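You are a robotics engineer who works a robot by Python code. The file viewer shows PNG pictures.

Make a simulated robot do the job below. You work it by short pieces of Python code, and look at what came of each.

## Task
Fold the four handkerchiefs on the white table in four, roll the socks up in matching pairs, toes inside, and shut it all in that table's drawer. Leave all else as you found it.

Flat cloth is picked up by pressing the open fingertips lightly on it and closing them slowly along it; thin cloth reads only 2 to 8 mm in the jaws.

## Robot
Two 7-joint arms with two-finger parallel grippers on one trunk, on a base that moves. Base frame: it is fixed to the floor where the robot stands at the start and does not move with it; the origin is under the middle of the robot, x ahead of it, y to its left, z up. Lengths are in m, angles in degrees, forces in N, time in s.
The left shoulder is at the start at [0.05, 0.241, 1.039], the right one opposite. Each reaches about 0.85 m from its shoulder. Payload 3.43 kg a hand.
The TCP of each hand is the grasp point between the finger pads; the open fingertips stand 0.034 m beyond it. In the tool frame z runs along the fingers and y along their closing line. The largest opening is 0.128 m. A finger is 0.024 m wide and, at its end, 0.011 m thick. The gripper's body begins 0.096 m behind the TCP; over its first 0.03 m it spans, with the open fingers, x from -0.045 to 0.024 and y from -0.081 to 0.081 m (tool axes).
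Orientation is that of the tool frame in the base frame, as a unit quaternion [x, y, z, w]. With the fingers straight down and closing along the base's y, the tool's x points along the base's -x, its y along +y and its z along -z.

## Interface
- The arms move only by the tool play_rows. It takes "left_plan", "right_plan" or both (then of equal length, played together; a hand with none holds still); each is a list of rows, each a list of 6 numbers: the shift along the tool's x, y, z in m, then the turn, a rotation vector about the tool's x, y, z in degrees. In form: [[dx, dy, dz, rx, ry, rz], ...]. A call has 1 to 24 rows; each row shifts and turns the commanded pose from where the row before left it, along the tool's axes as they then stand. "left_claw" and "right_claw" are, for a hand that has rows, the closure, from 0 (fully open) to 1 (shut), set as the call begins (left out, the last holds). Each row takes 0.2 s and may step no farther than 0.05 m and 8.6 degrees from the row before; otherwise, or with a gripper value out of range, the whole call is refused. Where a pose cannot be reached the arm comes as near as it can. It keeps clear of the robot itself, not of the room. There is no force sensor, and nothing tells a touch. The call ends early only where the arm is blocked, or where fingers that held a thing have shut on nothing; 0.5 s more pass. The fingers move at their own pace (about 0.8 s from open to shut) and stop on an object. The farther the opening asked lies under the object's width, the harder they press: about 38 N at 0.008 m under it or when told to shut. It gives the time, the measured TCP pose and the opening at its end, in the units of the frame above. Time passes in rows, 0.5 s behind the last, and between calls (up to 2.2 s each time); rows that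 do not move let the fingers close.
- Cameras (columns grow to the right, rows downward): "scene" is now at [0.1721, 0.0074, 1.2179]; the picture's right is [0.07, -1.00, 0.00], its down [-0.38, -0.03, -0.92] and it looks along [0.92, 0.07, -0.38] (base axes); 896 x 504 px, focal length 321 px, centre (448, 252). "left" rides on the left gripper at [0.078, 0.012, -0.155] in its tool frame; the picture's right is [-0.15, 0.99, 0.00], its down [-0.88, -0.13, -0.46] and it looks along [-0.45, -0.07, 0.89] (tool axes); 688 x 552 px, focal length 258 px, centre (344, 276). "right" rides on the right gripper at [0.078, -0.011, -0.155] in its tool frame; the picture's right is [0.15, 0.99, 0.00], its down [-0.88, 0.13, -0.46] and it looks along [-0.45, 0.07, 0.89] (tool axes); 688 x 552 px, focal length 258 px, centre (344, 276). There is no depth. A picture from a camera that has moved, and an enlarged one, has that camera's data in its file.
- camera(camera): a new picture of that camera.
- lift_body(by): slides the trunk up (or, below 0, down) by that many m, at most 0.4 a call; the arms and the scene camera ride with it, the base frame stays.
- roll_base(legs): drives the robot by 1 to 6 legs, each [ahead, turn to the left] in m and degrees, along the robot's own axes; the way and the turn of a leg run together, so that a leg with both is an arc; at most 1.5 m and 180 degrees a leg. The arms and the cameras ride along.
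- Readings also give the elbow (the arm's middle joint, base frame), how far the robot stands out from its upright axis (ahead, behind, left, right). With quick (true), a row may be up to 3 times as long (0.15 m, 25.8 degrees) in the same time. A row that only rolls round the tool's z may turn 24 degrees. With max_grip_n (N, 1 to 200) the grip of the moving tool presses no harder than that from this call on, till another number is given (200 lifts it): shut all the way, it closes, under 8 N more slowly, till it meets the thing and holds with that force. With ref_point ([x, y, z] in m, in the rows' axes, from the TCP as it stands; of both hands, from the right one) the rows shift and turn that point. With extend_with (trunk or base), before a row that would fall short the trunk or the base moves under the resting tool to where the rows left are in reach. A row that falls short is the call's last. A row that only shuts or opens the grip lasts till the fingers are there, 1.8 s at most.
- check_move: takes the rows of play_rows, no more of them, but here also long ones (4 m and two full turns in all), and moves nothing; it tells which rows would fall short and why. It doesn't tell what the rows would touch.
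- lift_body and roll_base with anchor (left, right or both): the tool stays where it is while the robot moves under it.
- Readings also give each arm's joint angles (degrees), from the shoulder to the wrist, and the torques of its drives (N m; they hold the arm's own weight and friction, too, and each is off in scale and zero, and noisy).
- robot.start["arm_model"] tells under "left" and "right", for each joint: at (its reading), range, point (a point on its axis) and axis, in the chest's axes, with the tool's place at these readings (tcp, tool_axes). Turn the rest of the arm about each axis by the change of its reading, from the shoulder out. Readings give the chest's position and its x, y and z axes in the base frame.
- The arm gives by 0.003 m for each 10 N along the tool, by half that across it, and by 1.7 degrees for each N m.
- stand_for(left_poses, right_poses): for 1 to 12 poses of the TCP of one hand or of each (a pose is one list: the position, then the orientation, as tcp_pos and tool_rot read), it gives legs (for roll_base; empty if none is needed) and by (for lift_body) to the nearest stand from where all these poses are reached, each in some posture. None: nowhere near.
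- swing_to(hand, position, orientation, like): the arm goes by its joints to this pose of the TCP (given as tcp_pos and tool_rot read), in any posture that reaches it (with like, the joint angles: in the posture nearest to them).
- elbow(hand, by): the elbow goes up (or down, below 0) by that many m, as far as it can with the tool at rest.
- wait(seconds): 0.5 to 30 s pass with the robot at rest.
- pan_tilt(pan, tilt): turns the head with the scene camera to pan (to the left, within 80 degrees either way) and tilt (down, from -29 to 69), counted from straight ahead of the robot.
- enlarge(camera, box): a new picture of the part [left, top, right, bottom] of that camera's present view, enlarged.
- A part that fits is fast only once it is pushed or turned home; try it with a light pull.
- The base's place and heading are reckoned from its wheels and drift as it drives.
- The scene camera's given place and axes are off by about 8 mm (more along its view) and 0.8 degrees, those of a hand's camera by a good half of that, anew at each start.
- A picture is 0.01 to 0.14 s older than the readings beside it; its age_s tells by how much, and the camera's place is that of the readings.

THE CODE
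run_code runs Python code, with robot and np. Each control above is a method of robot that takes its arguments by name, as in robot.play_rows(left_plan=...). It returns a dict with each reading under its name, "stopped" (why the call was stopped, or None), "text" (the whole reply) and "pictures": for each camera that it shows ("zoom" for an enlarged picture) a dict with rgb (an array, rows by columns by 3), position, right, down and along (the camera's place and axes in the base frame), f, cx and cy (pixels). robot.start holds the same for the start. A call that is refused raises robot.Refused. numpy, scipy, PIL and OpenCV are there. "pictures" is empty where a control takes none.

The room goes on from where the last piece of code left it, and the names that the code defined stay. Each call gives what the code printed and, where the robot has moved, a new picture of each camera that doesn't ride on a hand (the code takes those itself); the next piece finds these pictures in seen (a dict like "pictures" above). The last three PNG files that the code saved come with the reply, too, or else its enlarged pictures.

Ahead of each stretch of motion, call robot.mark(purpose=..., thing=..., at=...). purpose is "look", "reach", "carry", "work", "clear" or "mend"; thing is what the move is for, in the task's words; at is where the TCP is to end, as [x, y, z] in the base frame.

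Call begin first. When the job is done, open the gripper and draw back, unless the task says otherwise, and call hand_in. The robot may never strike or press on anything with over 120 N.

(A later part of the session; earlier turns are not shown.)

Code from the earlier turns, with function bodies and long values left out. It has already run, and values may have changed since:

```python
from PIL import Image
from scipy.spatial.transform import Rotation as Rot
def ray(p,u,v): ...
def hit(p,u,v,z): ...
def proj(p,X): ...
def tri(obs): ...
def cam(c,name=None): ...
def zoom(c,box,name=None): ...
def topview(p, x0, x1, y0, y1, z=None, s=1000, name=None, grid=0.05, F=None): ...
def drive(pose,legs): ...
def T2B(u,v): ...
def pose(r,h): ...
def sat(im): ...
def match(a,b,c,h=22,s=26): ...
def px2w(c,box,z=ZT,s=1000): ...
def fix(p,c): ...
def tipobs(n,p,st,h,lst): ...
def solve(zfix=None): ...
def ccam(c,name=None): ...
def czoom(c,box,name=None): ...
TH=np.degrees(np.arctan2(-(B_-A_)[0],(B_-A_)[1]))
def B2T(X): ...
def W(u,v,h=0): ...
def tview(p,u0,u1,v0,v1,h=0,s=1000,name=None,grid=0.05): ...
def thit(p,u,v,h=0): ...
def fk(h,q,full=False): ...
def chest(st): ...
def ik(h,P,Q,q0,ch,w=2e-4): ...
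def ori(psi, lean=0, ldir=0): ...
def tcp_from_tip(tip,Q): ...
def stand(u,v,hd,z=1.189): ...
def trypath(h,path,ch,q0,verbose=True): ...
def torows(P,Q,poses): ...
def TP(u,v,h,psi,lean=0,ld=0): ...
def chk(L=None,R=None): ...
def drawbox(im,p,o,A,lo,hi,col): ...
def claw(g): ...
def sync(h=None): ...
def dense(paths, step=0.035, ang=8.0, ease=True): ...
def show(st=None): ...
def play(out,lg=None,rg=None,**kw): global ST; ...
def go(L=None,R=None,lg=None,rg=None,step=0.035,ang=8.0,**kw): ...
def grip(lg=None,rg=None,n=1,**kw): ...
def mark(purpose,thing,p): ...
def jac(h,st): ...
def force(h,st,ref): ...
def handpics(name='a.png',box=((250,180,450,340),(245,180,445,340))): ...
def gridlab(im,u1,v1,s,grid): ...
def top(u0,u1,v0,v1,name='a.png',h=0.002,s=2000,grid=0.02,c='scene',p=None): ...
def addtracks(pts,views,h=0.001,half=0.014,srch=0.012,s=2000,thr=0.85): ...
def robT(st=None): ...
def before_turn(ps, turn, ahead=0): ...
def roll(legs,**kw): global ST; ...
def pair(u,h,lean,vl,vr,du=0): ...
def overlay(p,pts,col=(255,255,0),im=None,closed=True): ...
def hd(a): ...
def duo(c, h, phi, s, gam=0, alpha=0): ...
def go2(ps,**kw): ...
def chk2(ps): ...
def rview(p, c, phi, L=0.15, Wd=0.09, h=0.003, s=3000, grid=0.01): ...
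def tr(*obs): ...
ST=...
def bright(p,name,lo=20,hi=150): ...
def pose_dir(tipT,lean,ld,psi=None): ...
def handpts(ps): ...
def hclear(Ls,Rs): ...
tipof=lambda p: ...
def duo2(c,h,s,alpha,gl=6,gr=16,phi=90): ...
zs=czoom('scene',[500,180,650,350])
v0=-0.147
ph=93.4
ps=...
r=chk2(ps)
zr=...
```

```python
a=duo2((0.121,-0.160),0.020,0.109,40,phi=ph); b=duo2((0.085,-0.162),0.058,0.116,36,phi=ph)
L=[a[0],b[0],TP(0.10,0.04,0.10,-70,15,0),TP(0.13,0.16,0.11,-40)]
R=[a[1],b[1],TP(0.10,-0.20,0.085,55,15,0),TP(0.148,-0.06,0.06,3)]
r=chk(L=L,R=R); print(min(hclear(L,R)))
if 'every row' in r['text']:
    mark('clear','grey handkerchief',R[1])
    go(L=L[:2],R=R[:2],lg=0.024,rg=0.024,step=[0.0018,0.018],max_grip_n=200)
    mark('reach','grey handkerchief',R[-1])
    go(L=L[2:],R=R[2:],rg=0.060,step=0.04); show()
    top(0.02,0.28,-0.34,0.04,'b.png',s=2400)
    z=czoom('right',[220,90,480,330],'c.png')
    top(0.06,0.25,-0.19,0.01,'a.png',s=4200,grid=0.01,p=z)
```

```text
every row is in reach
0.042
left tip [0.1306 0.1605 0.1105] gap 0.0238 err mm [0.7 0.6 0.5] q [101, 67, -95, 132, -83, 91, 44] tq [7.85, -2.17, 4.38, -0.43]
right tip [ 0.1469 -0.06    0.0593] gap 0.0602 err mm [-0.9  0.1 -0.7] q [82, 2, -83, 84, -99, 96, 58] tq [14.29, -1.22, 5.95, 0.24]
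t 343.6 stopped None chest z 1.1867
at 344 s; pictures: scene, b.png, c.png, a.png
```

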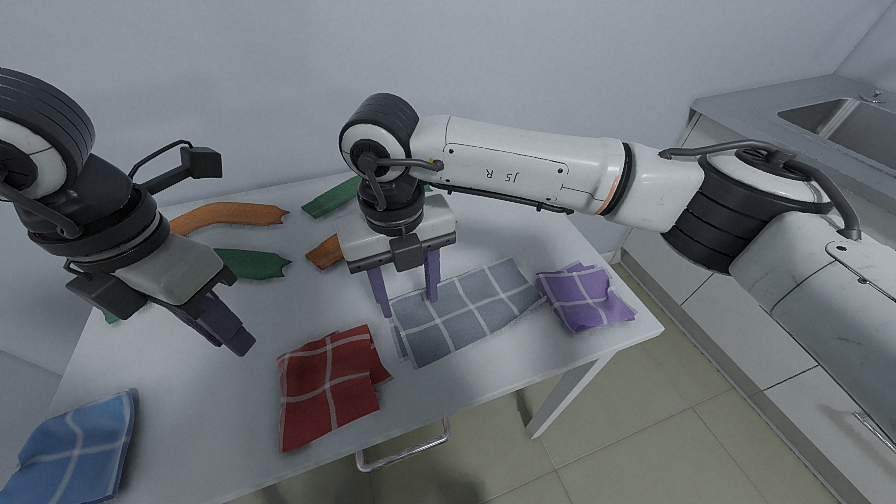

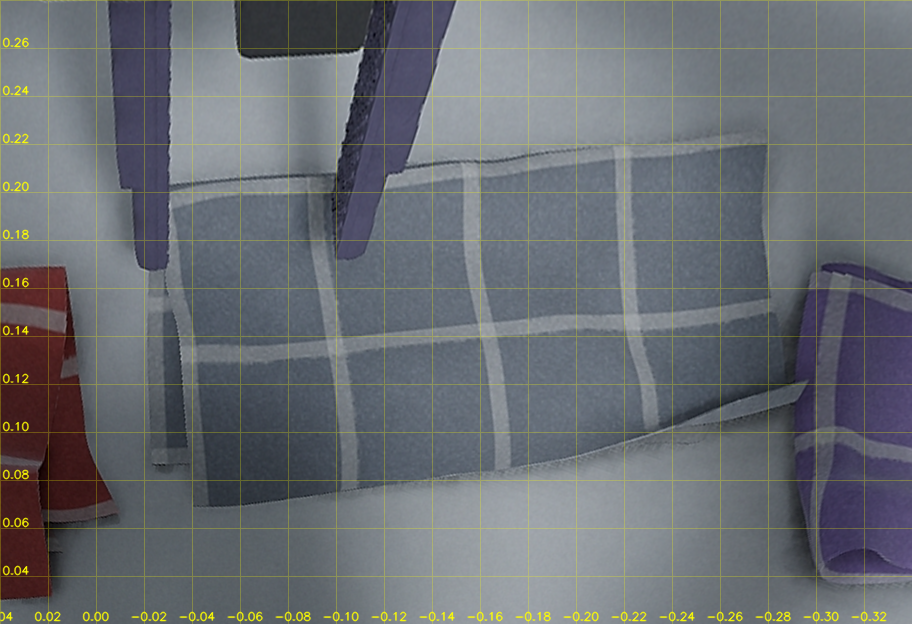

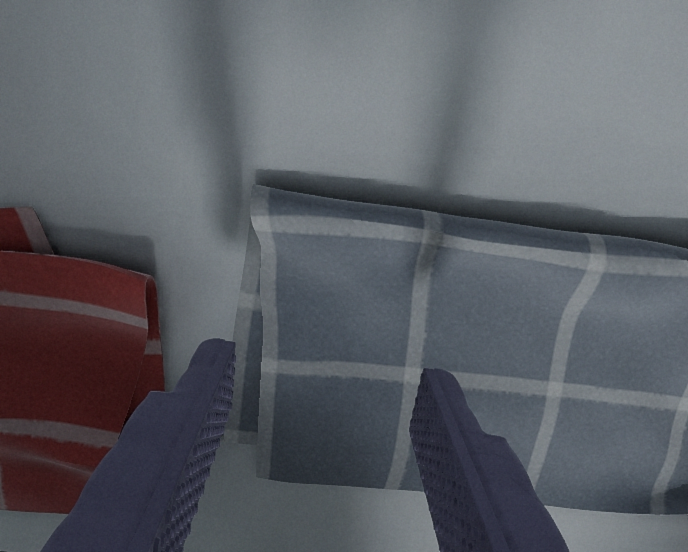

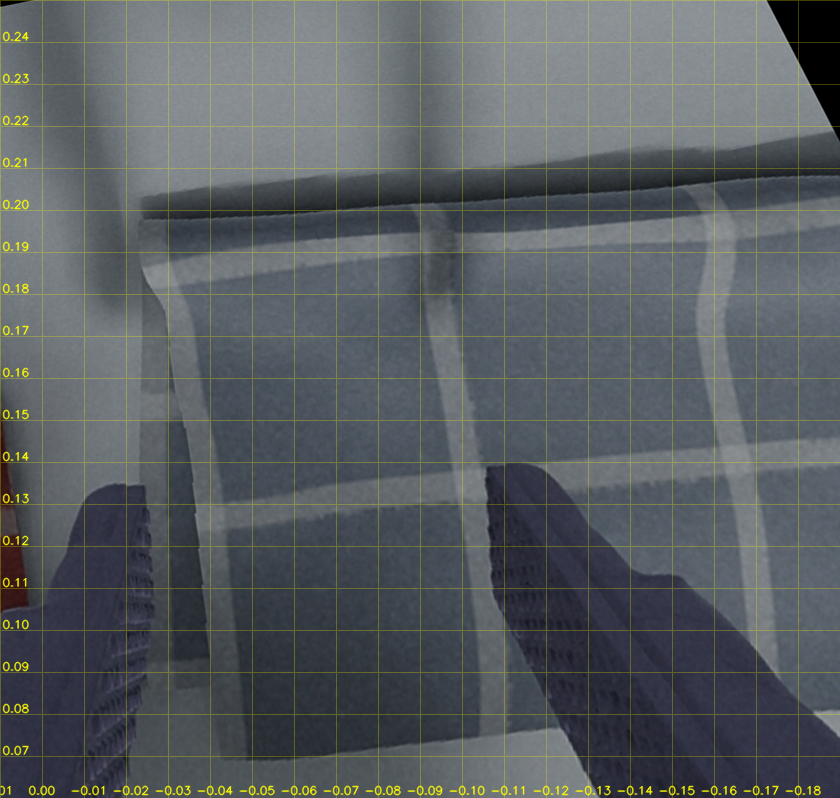

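```python
p1=TP(0.136,-0.0595,0.02,3.5); p2=TP(0.136,-0.0595,0.0003,3.5); p3=TP(0.1377,-0.0875,0.0003,3.5)
mark('reach','grey handkerchief',p3)
go(R=[p1,p2],step=[0.02,0.01])
go(R=[p3],rg=0.0,step=0.0032,max_grip_n=25); show()
z=czoom('right',[240,170,440,330],'a.png')
top(0.02,0.28,-0.34,0.04,'b.png',s=2400)
z=czoom('scene',[375,280,485,380],'c.png')
```

```text
left tip [0.1299 0.1606 0.1106] gap 0.0238 err mm [-0.1  0.5  0.6] q [101, 67, -95, 132, -83, 91, 44] tq [7.94, -1.63, 4.69, -0.71]
right tip [ 0.1369 -0.0853  0.0032] gap 0.0025 err mm [-1.1  2.   2.9] q [76, 8, -88, 88, -103, 90, 56] tq [11.99, 0.65, 3.79, -0.19]
t 347.3 stopped None chest z 1.1867
at 347 s; pictures: scene, a.png, b.png, c.png
```

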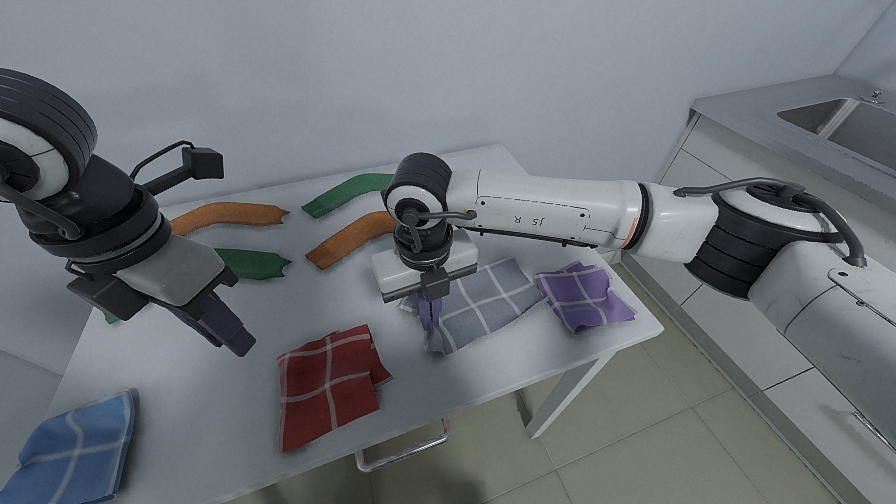

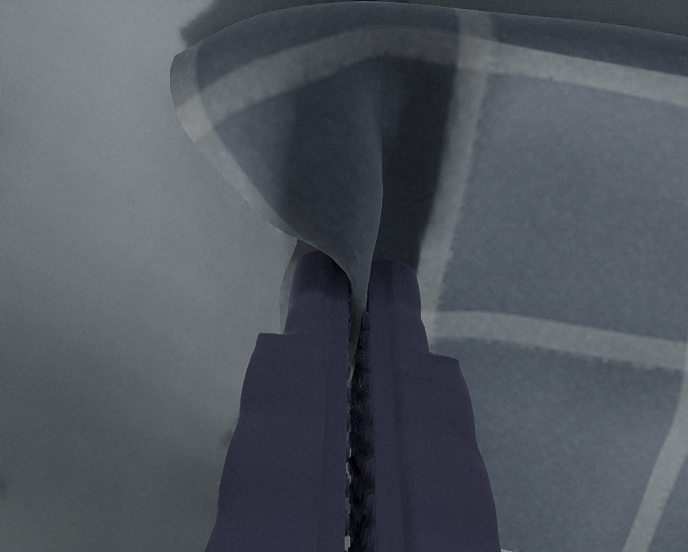

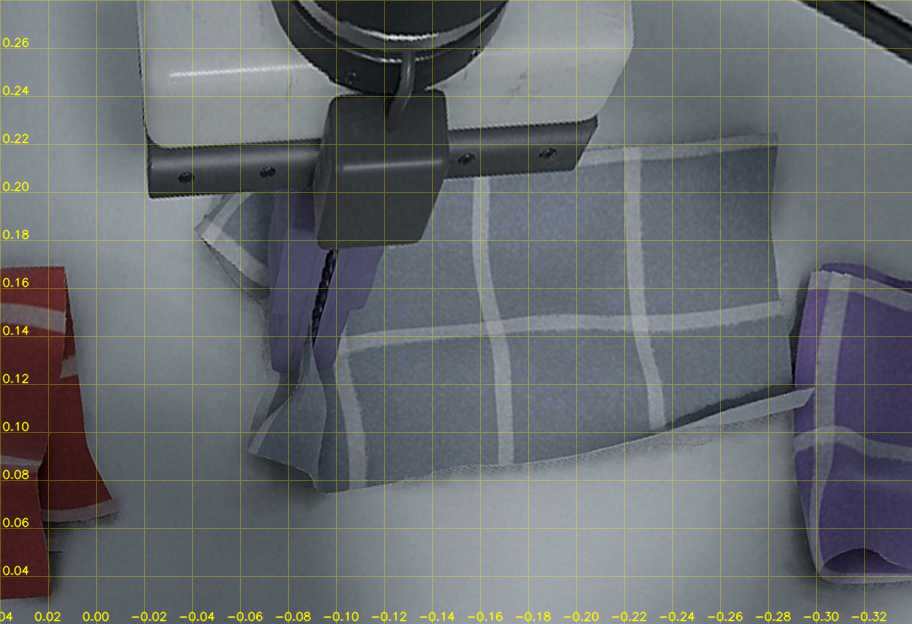

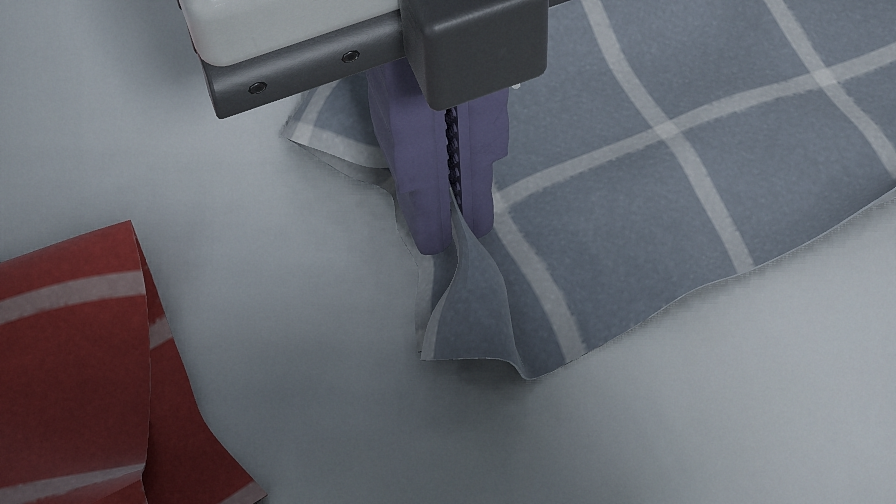

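```python
uu=lambda v:0.1377+(-0.0875-v)*0.061
path=[TP(uu(v),v,h,3.5,ln,93.5) for v,h,ln in[(-0.095,0.035,3),(-0.127,0.071,12),(-0.168,0.073,22),(-0.204,0.048,30),(-0.228,0.020,35)]]
r=chk(R=path)
if 'every row' in r['text']:
    mark('work','grey handkerchief',path[-1])
    go(R=path,step=0.02); show()
    z=czoom('scene',[430,240,590,370],'a.png')
    top(0.02,0.28,-0.34,-0.08,'c.png',s=2600,h=0.01)
```

```text
every row is in reach
left tip [0.1303 0.1603 0.1105] gap 0.0238 err mm [0.3 0.3 0.5] q [101, 67, -95, 132, -83, 91, 44] tq [7.97, -1.99, 4.98, -0.91]
right tip [ 0.145  -0.2284  0.0197] gap 0.0025 err mm [-1.2 -0.4 -0.3] q [64, 36, -68, 77, -77, 84, 12] tq [14.81, 0.48, 5.51, 1.37]
t 350.1 stopped None chest z 1.1867
at 350 s; pictures: scene, a.png, c.png
```

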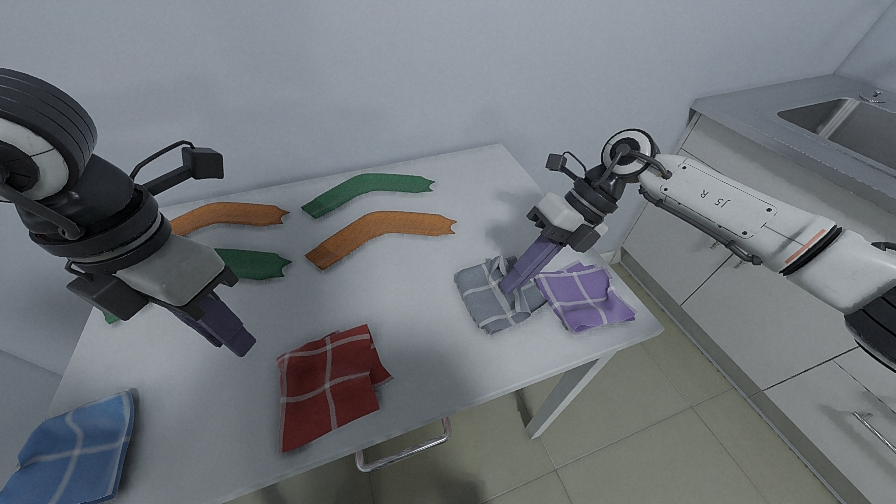

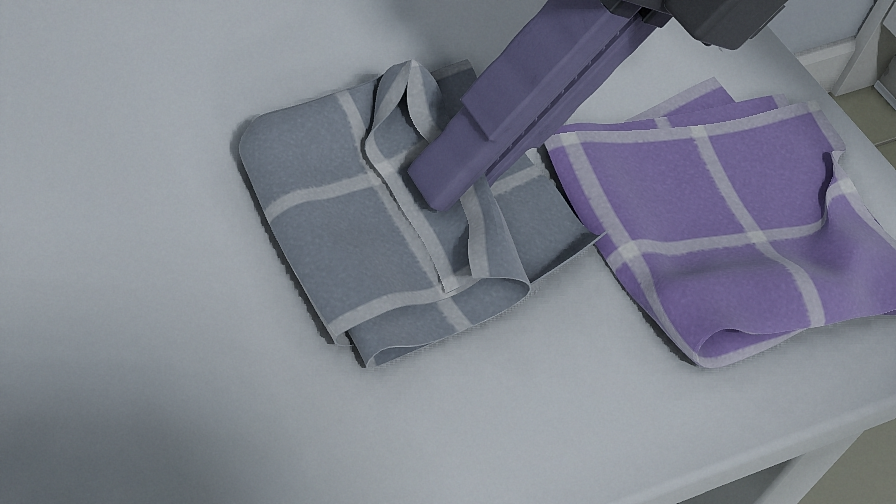

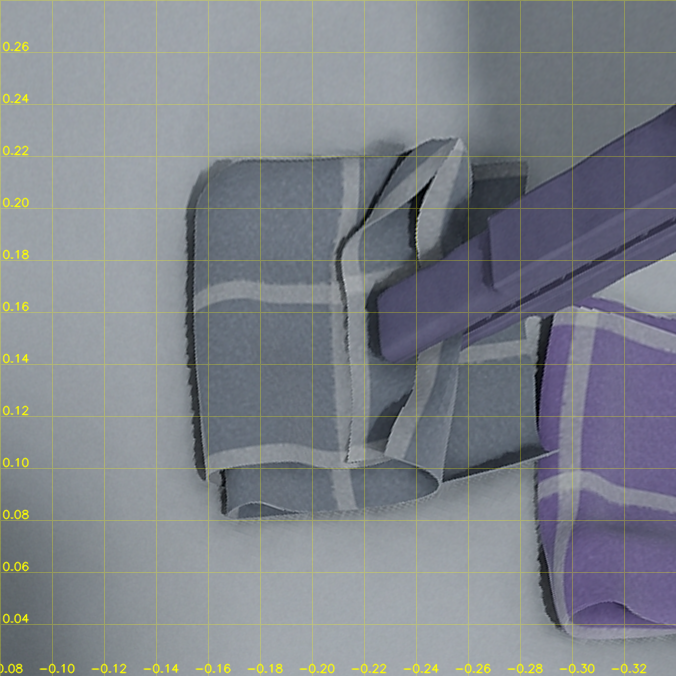

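```python
pa=TP(0.1465,-0.232,0.021,3.5,35,93.5); pb=TP(0.148,-0.265,0.057,3.5,33,93.5); pc=TP(0.148,-0.225,0.075,3,12,93); pd=TP(0.148,-0.19,0.055,2)
mark('clear','grey handkerchief',pd)
go(R=[pa,pb,pc,pd],rg=0.024,step=[0.0015,0.015,0.025,0.025],max_grip_n=200); show()
z=czoom('scene',[430,240,590,370],'a.png')
z=czoom('right',[200,130,500,370],'b.png')
top(0.06,0.25,-0.31,-0.13,'c.png',s=3600,h=0.01,p=z,grid=0.01)
```

```text
left tip [0.1303 0.1602 0.1105] gap 0.0238 err mm [0.3 0.2 0.5] q [101, 67, -95, 132, -83, 91, 44] tq [7.56, -1.0, 4.98, -0.41]
right tip [ 0.1472 -0.1909  0.0549] gap 0.0244 err mm [-0.6 -0.8 -0.1] q [80, 22, -81, 92, -99, 95, 47] tq [14.47, -0.12, 6.57, 0.71]
t 353.4 stopped None chest z 1.1867
at 353 s; pictures: scene, a.png, b.png, c.png
```

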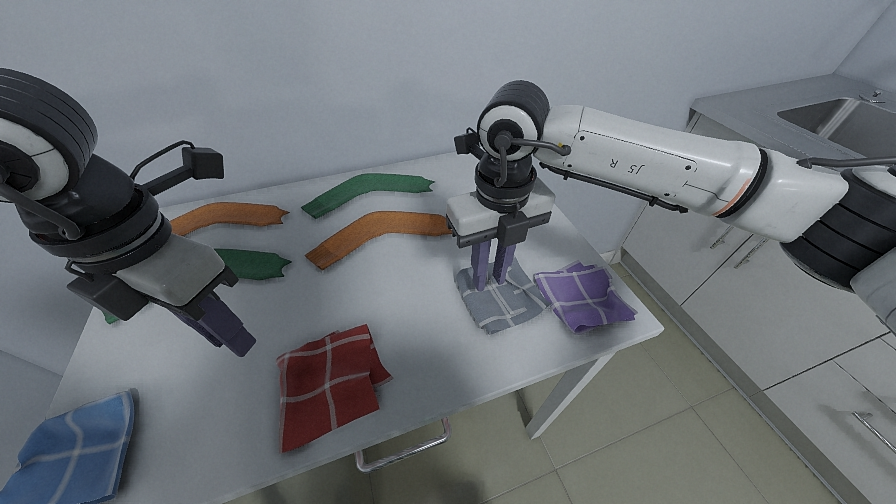

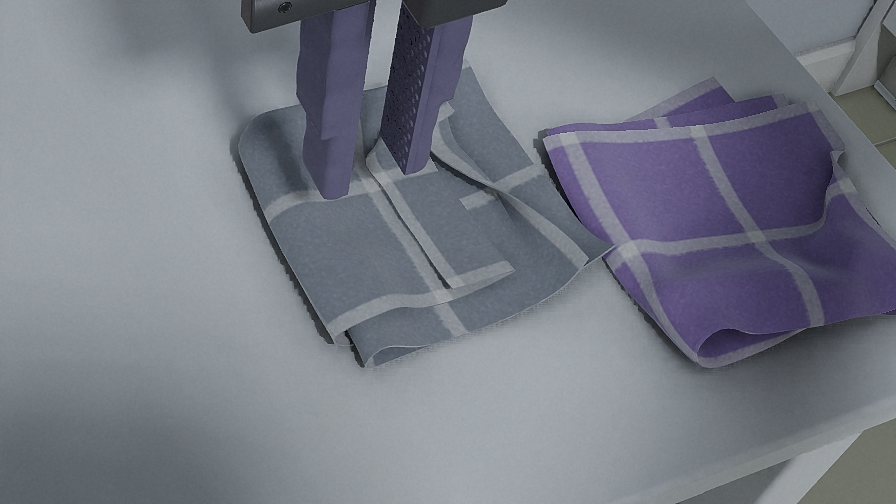

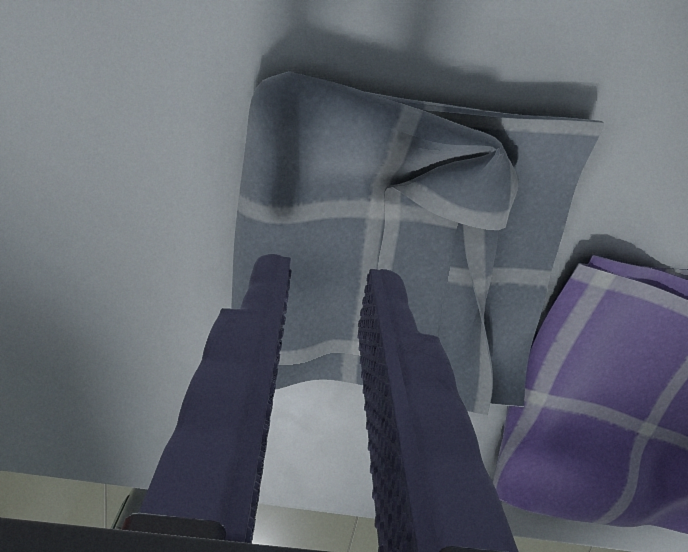

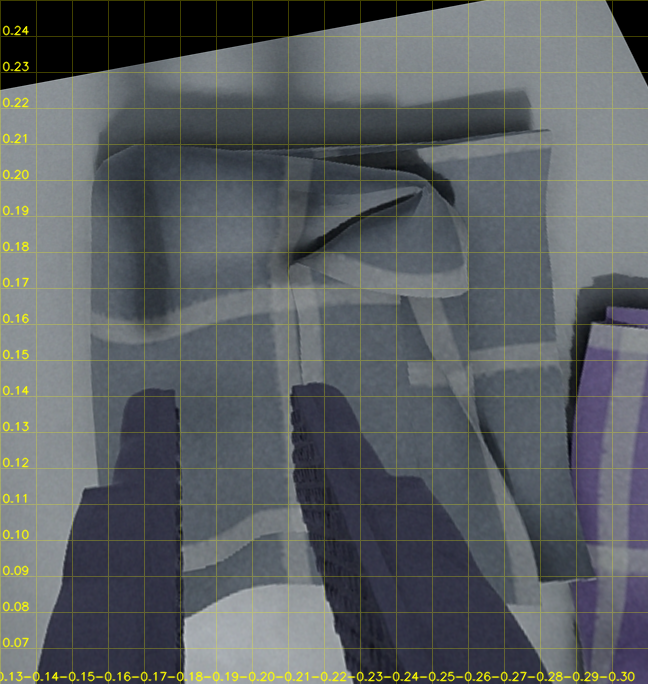

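```python
u_=0.163
pa=TP(u_,-0.193,0.028,2,1,-88); pb=TP(u_,-0.192,0.0030,2,1,-88)
mark('work','grey handkerchief',TP(u_,-0.232,0.004,2))
go(R=[pa,pb],rg=0.002,step=[0.012,0.011])
for g in (0.027,0.054,0.080):
    go(R=[TP(u_+g/2*0.035,-0.191-g/2,0.0030+g/2*0.0175,2,1,-88)],rg=g)
show()
z=czoom('scene',[430,240,590,370],'a.png')
z=czoom('right',[180,130,520,400],'b.png')
```

```text
left tip [0.1302 0.1604 0.1105] gap 0.0238 err mm [0.2 0.4 0.5] q [101, 67, -95, 132, -83, 91, 44] tq [8.0, -1.52, 4.93, -0.61]
right tip [ 0.1635 -0.2312  0.005 ] gap 0.0801 err mm [-1.  -0.1  1.3] q [76, 24, -84, 86, -103, 90, 40] tq [13.86, -0.8, 5.8, 0.67]
t 357.5 stopped None chest z 1.1867
at 358 s; pictures: scene, a.png, b.png
```

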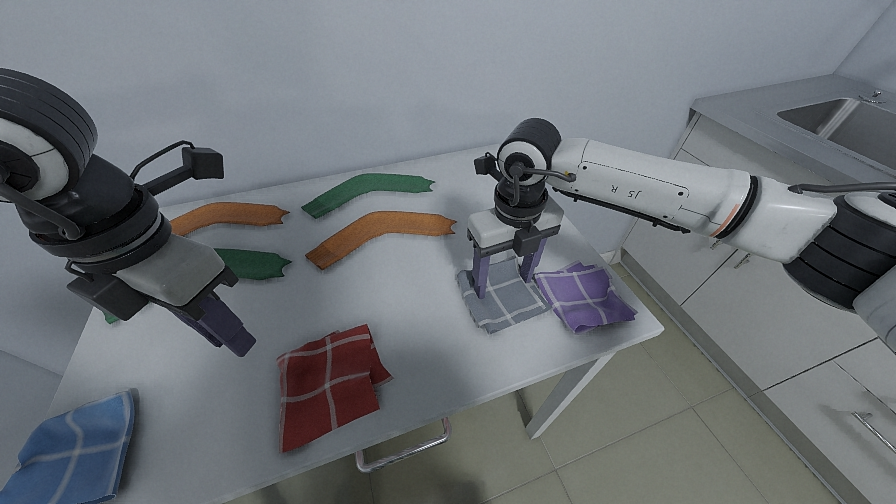

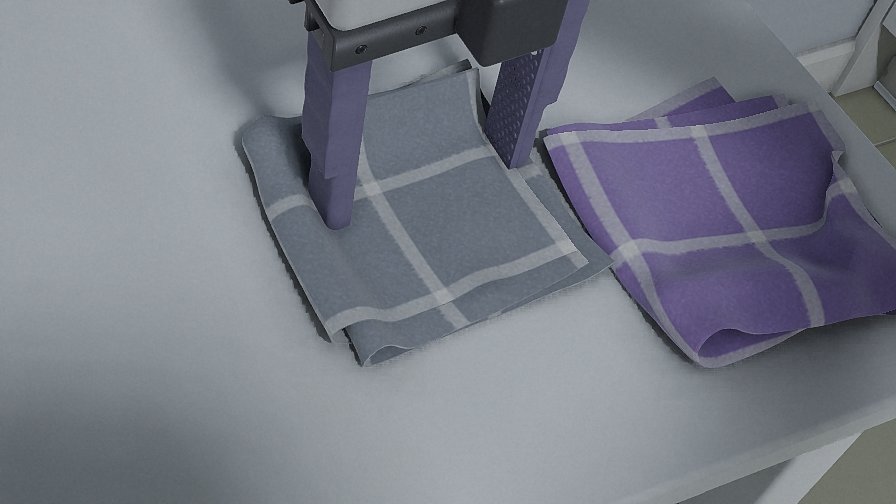

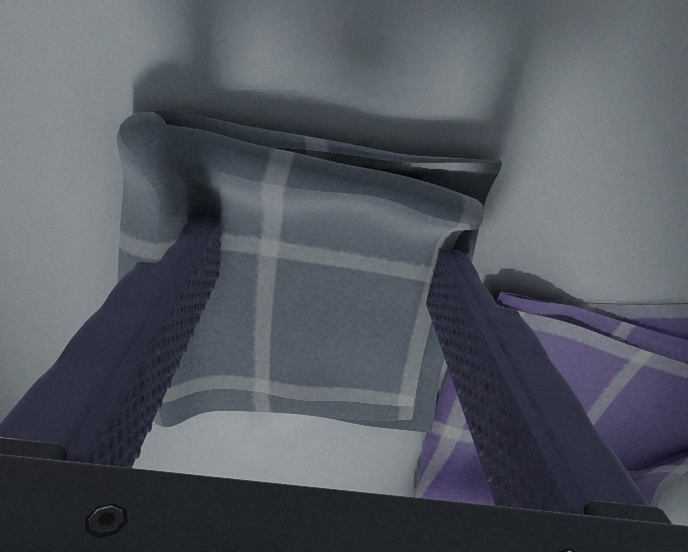

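```python
pa=TP(0.165,-0.232,0.03,2); pb=TP(0.22,-0.22,0.085,2,10,0); pc=TP(0.33,-0.19,0.10,0,24,0)
r=chk(R=[pa,pb,pc])
mark('reach','socks',pc)
go(R=[pa,pb,pc],step=[0.012,0.03,0.04]); show()
z=czoom('scene',[430,240,650,370],'a.png')
pr=ccam('right','b.png')
z=czoom('scene',[290,160,470,280],'c.png')
print(robot.start['arm_model']['right'])
```

```text
every row is in reach
left tip [0.1302 0.1603 0.1106] gap 0.0238 err mm [0.2 0.2 0.6] q [101, 67, -95, 132, -83, 91, 44] tq [7.97, -1.05, 4.92, -0.76]
right tip [ 0.329  -0.1899  0.0995] gap 0.0804 err mm [-0.8  0.2 -0.5] q [84, 11, -80, 69, -114, 77, 38] tq [17.63, -0.27, 6.3, 0.83]
t 359.6 stopped None chest z 1.1867
{'at': [90.33, 26.98, -76.2, 101.2, -86.92, 103.66, -105.32], 'range': [[-66.0, 170.0], [-23.0, 147.0], [-147.0, 147.0], [2.0, 144.0], [-164.0, 164.0], [-115.0, 115.0], [-172.0, 172.0]], 'point': [[0.05, -0.1768, 0.0], [0.05, -0.2412, 0.0], [0.1329, -0.2833, 0.0005], [0.3351, -0.3645, 0.0064], [0.379, -0.28, 0.03], [0.4315, -0.0889, 0.0781], [0.4315, -0.0889, 0.0231]], 'axis': [[0.0, -1.0, 0.0], [0.0057, 0.0, -1.0], [0.8912, -0.4536, 0.0051], [-0.1138, -0.2126, 0.9705], [0.2576, 0.9371, 0.2354], [-0.9643, 0.265, 0.0004], [-0.0006, -0.0007, -1.0]], 'slides': [False, False, False, False, False, False, False], 'tcp': [0.4314, -0.089, -0.1579], 'tool_axes': [[-1.0, 0.0008, 0.0006], [0.0008, 1.0, -0.0007], [-0.0006, -0.0007, -1.0]]}
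at 360 s; pictures: scene, a.png, b.png, c.png
```

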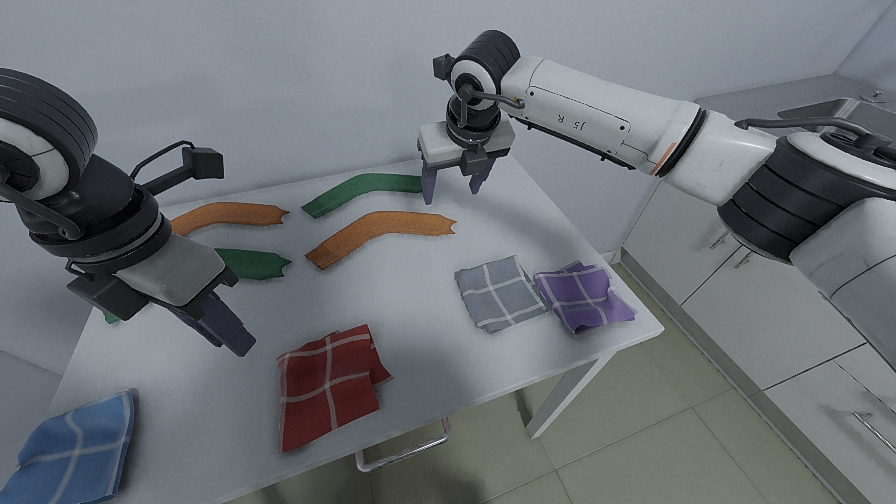

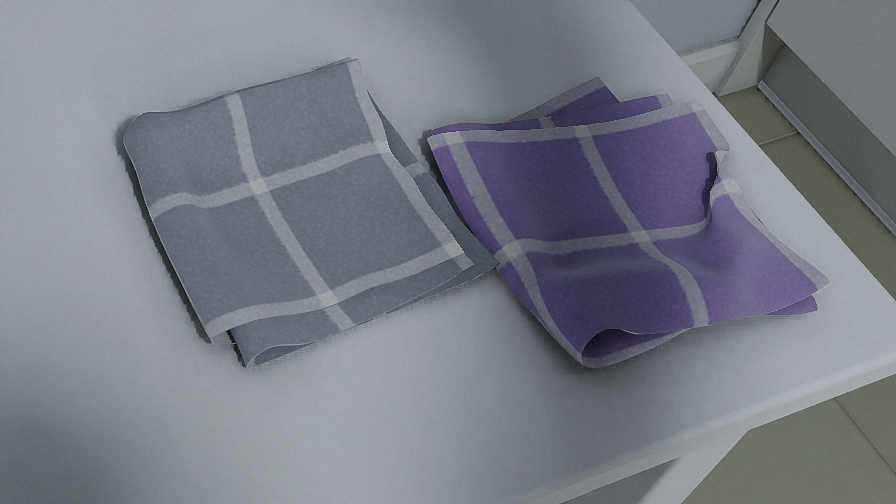

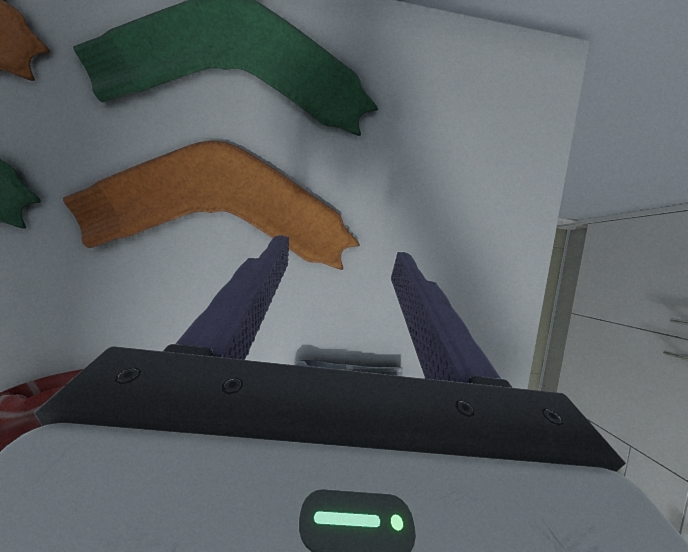

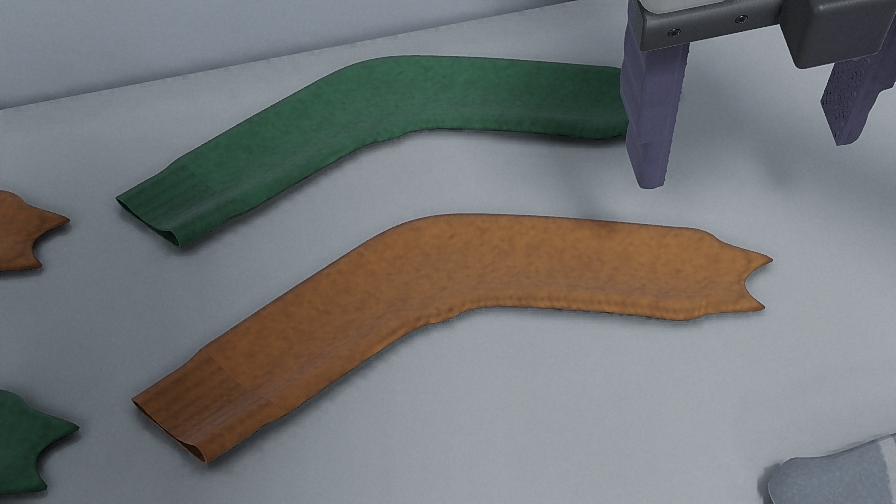

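```python
zsS=z
top(0.27,0.62,-0.25,0.17,'a.png',h=0.006,s=2200,p=pr)
z1=czoom('right',[50,130,230,275],'b.png')
z2=czoom('right',[230,150,380,280],'c.png')
print(ST['stands out'], ST['chest position'], ST['chest axes'])
```

```text
[0.67, 0.28, 0.58, 0.35] [0.5353, 0.2082, 1.1867] [[0.9631, -0.269, 0.0001], [0.269, 0.9631, 0.0002], [-0.0001, -0.0002, 1.0]]
at 360 s; pictures: a.png, b.png, c.png
```

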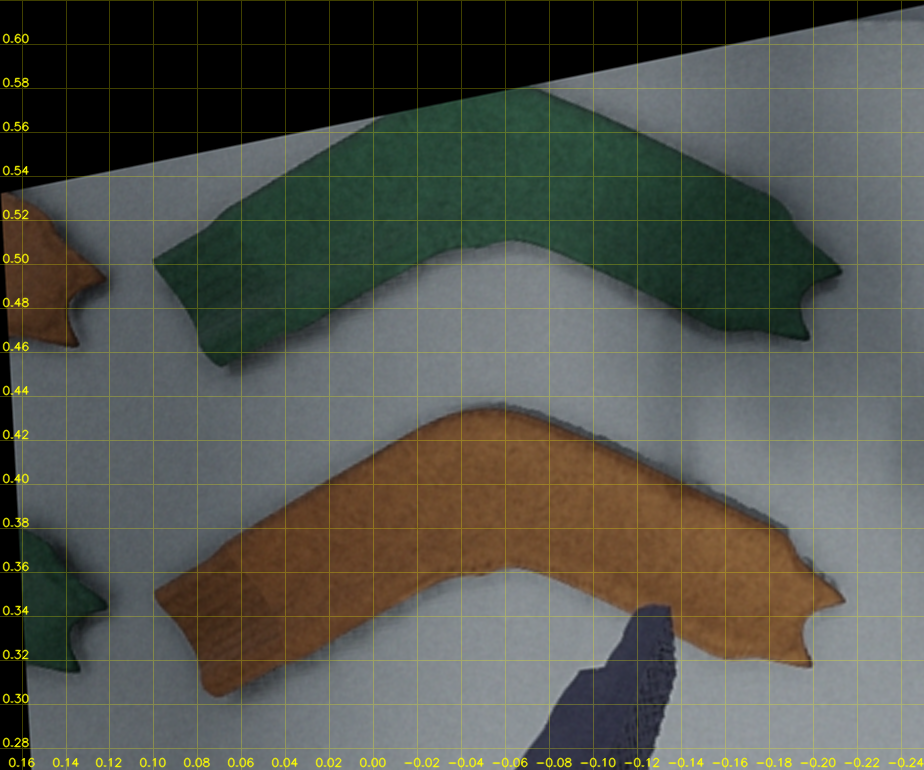

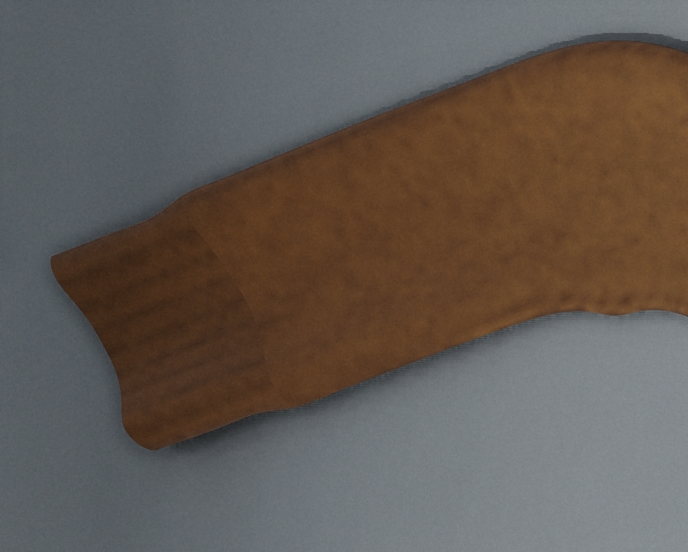

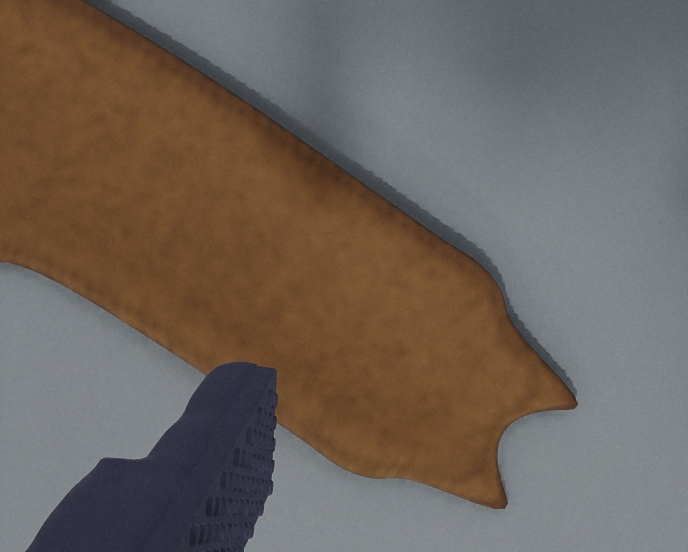

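```python
cG=np.array([0.479,0.084]); el=hd(-61); ew=hd(29)
cp=cG+el*0.016+ew*0.006
L=[TP(0.27,0.13,0.11,-5,10,10),TP(cp[0]-0.03,cp[1]-0.01,0.055,29,24,29)]
r=chk(L=L+[TP(*cp,0.006,29,24,29)])
if 'every row' in r['text']:
    mark('reach','green sock',TP(*cp,0.006,29,24,29))
    go(L=L,lg=0.05,step=0.04); show()
    z=czoom('left',[240,110,460,310],'b.png')
    top(0.43,0.55,0.0,0.15,'a.png',h=0.008,s=5000,grid=0.01,p=z)
    zs=czoom('scene',[280,170,380,240],'c.png')
```

```text
every row is in reach
left tip [0.4622 0.0635 0.0558] gap 0.0498 err mm [0.2 0.4 0.7] q [90, 22, -100, 54, -109, 79, 85] tq [16.63, -0.33, 4.35, -0.33]
right tip [ 0.3286 -0.1896  0.0999] gap 0.0804 err mm [-1.3  0.4 -0.1] q [84, 11, -80, 69, -114, 77, 38] tq [17.67, -0.51, 6.07, 0.76]
t 362.2 stopped None chest z 1.186
at 362 s; pictures: scene, b.png, a.png, c.png
```

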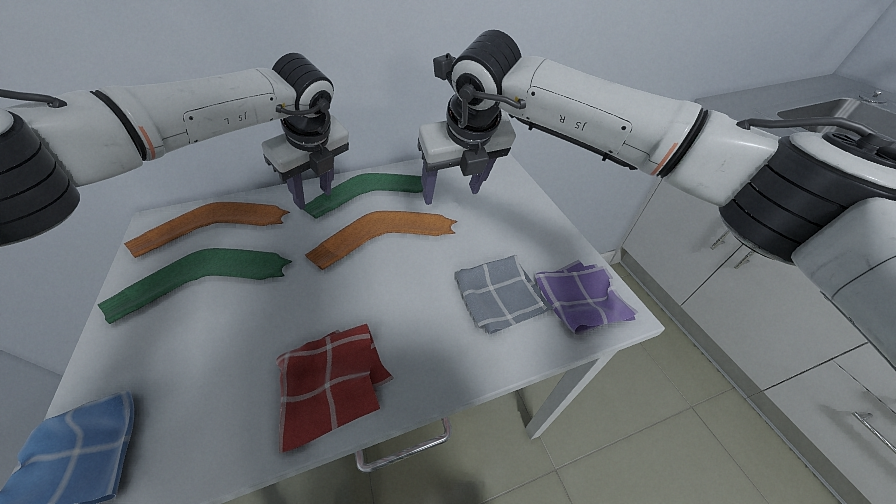

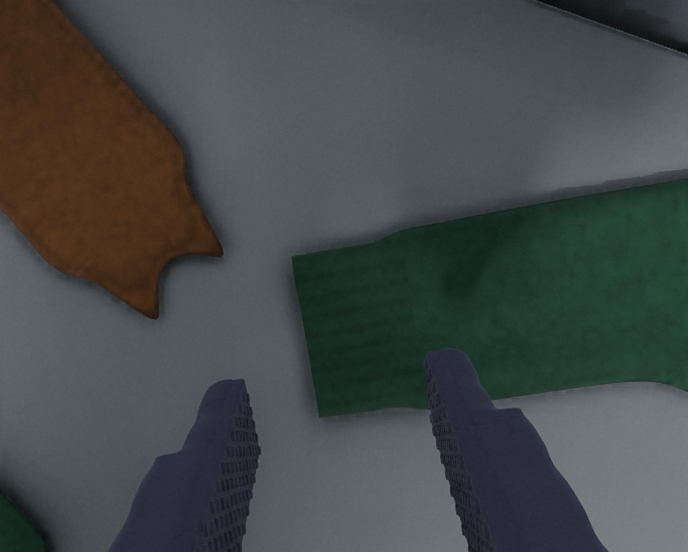

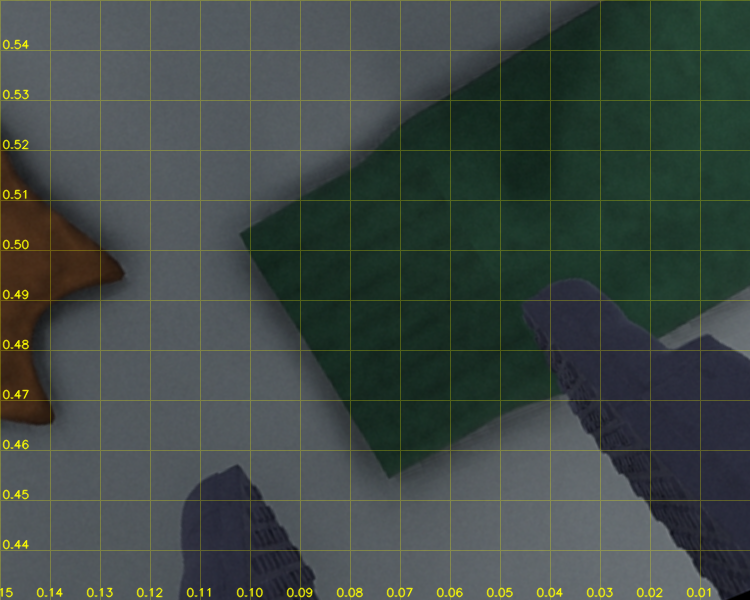

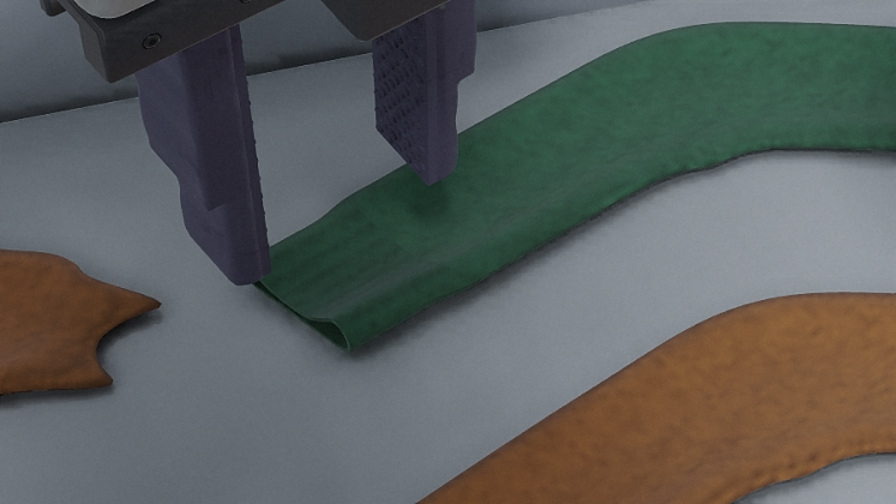

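```python
def TPt(u,v,h,psi,lean,ld,tilt,td):
    # as TP, plus a small tilt of the fingers towards heading td
    a=np.radians(td+TH); Q=Rot.from_rotvec(np.array([np.sin(a),-np.cos(a),0])*np.radians(tilt))*ori(psi,lean,ld)
    return tcp_from_tip(W(u,v,h),Q),Q
cG=np.array([0.479,0.087]); el=hd(-59); ew=hd(31)
cp=cG+el*0.020-ew*0.011
L=[TPt(*cp,0.028,31,18,31,2.5,-59),TPt(*cp,0.0045,31,18,31,2.5,-59)]
r=chk(L=L)
if 'every row' in r['text']:
    mark('reach','green sock',L[-1])
    go(L=L,step=[0.02,0.01]); show()
    zs=czoom('scene',[280,170,380,240],'c.png')
    grip(lg=0.0,max_grip_n=12); show()
    z=czoom('left',[240,150,460,330],'b.png')
    zs=czoom('scene',[280,170,380,240],'a.png')
```

```text
every row is in reach
left tip [0.4799 0.0643 0.0066] gap 0.0498 err mm [0.1 0.1 2.1] q [84, 17, -96, 37, -104, 73, 76] tq [14.89, 0.38, 2.93, -0.16]
right tip [ 0.3285 -0.1901  0.0999] gap 0.0804 err mm [-1.4 -0.1 -0.1] q [84, 11, -80, 69, -114, 77, 38] tq [17.76, -0.75, 5.7, 0.42]
t 363.3 stopped None chest z 1.1861
left tip [0.4806 0.0638 0.0069] gap 0.0039 err mm [ 0.7 -0.5  2.4] q [84, 17, -96, 37, -104, 73, 76] tq [14.25, -0.35, 2.29, -0.12]
right tip [ 0.3284 -0.1901  0.0998] gap 0.0804 err mm [-1.5 -0.1 -0.2] q [84, 11, -80, 69, -114, 77, 38] tq [17.52, -0.54, 6.03, 0.73]
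t 366.9 stopped None chest z 1.186
at 367 s; pictures: scene, c.png, b.png, a.png
```

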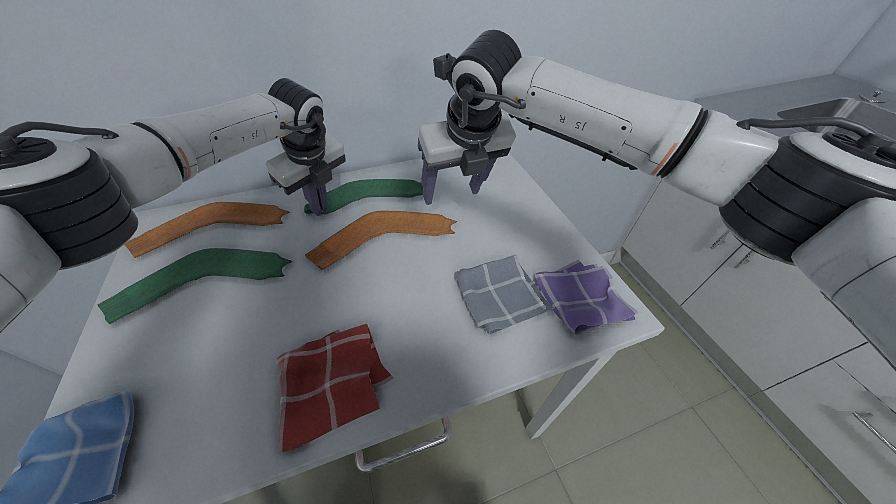

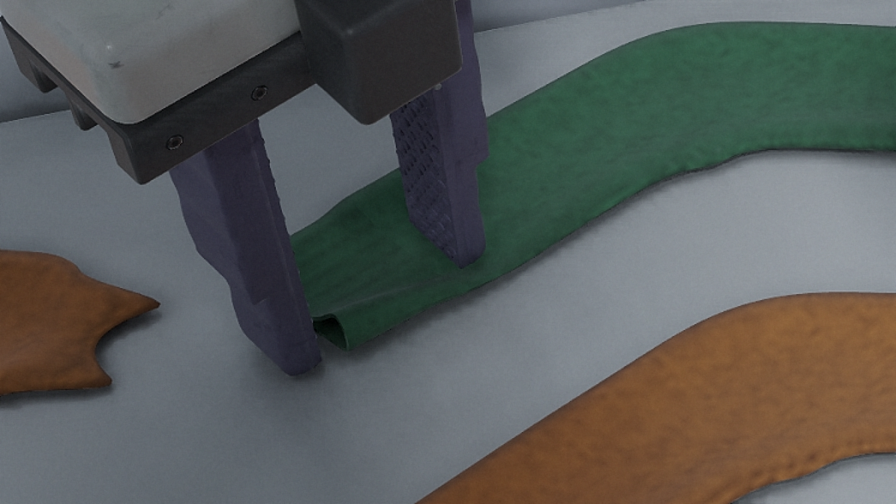

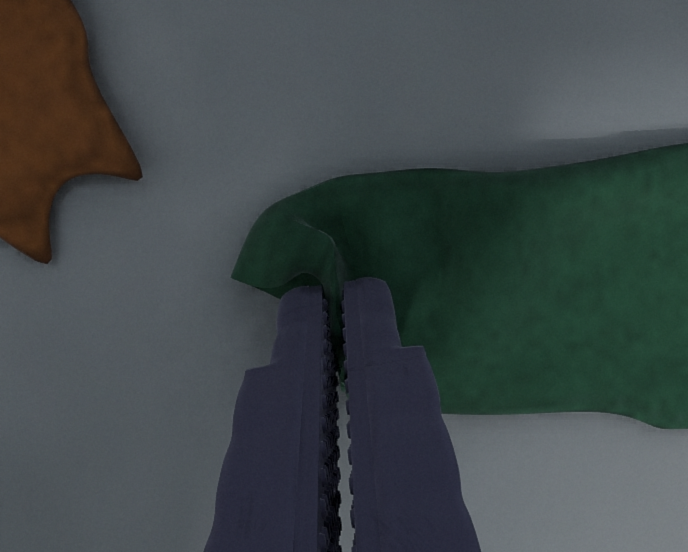

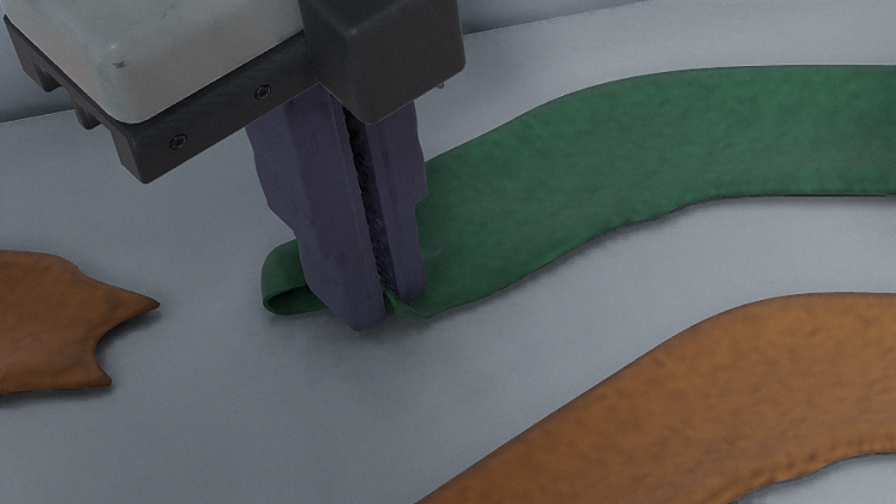

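```python
top(0.27,0.60,0.08,0.47,'c.png',h=0.006,s=2200)
L=[TP(0.485,0.045,0.09,28,26,28),TP(0.475,0.04,0.20,18,36,18),TP(0.43,0.06,0.29,6,42,6),TP(0.345,0.10,0.305,0,44,0)]
r=chk(L=L)
if 'every row' in r['text']:
    mark('carry','green sock',TP(0.345,0.39,0.02,29,20,29))
    go(L=L,step=0.03); show()
    zs=czoom('scene',[180,20,440,290],'a.png')
    pl=ccam('left');pr=ccam('right')
    Image.fromarray(np.hstack([pl['rgb'],pr['rgb']])).save('b.png')
```

```text
every row is in reach
left tip [0.3454 0.1    0.3051] gap 0.0036 err mm [0.3 0.1 0. ] q [120, 51, -96, 115, -110, 91, 81] tq [10.11, -2.44, 5.84, -2.24]
right tip [ 0.329  -0.1905  0.0992] gap 0.0804 err mm [-0.9 -0.5 -0.8] q [84, 11, -80, 69, -114, 77, 38] tq [17.95, -0.88, 5.42, 0.93]
t 370.3 stopped None chest z 1.1867
at 372 s; pictures: scene, c.png, a.png, b.png
```

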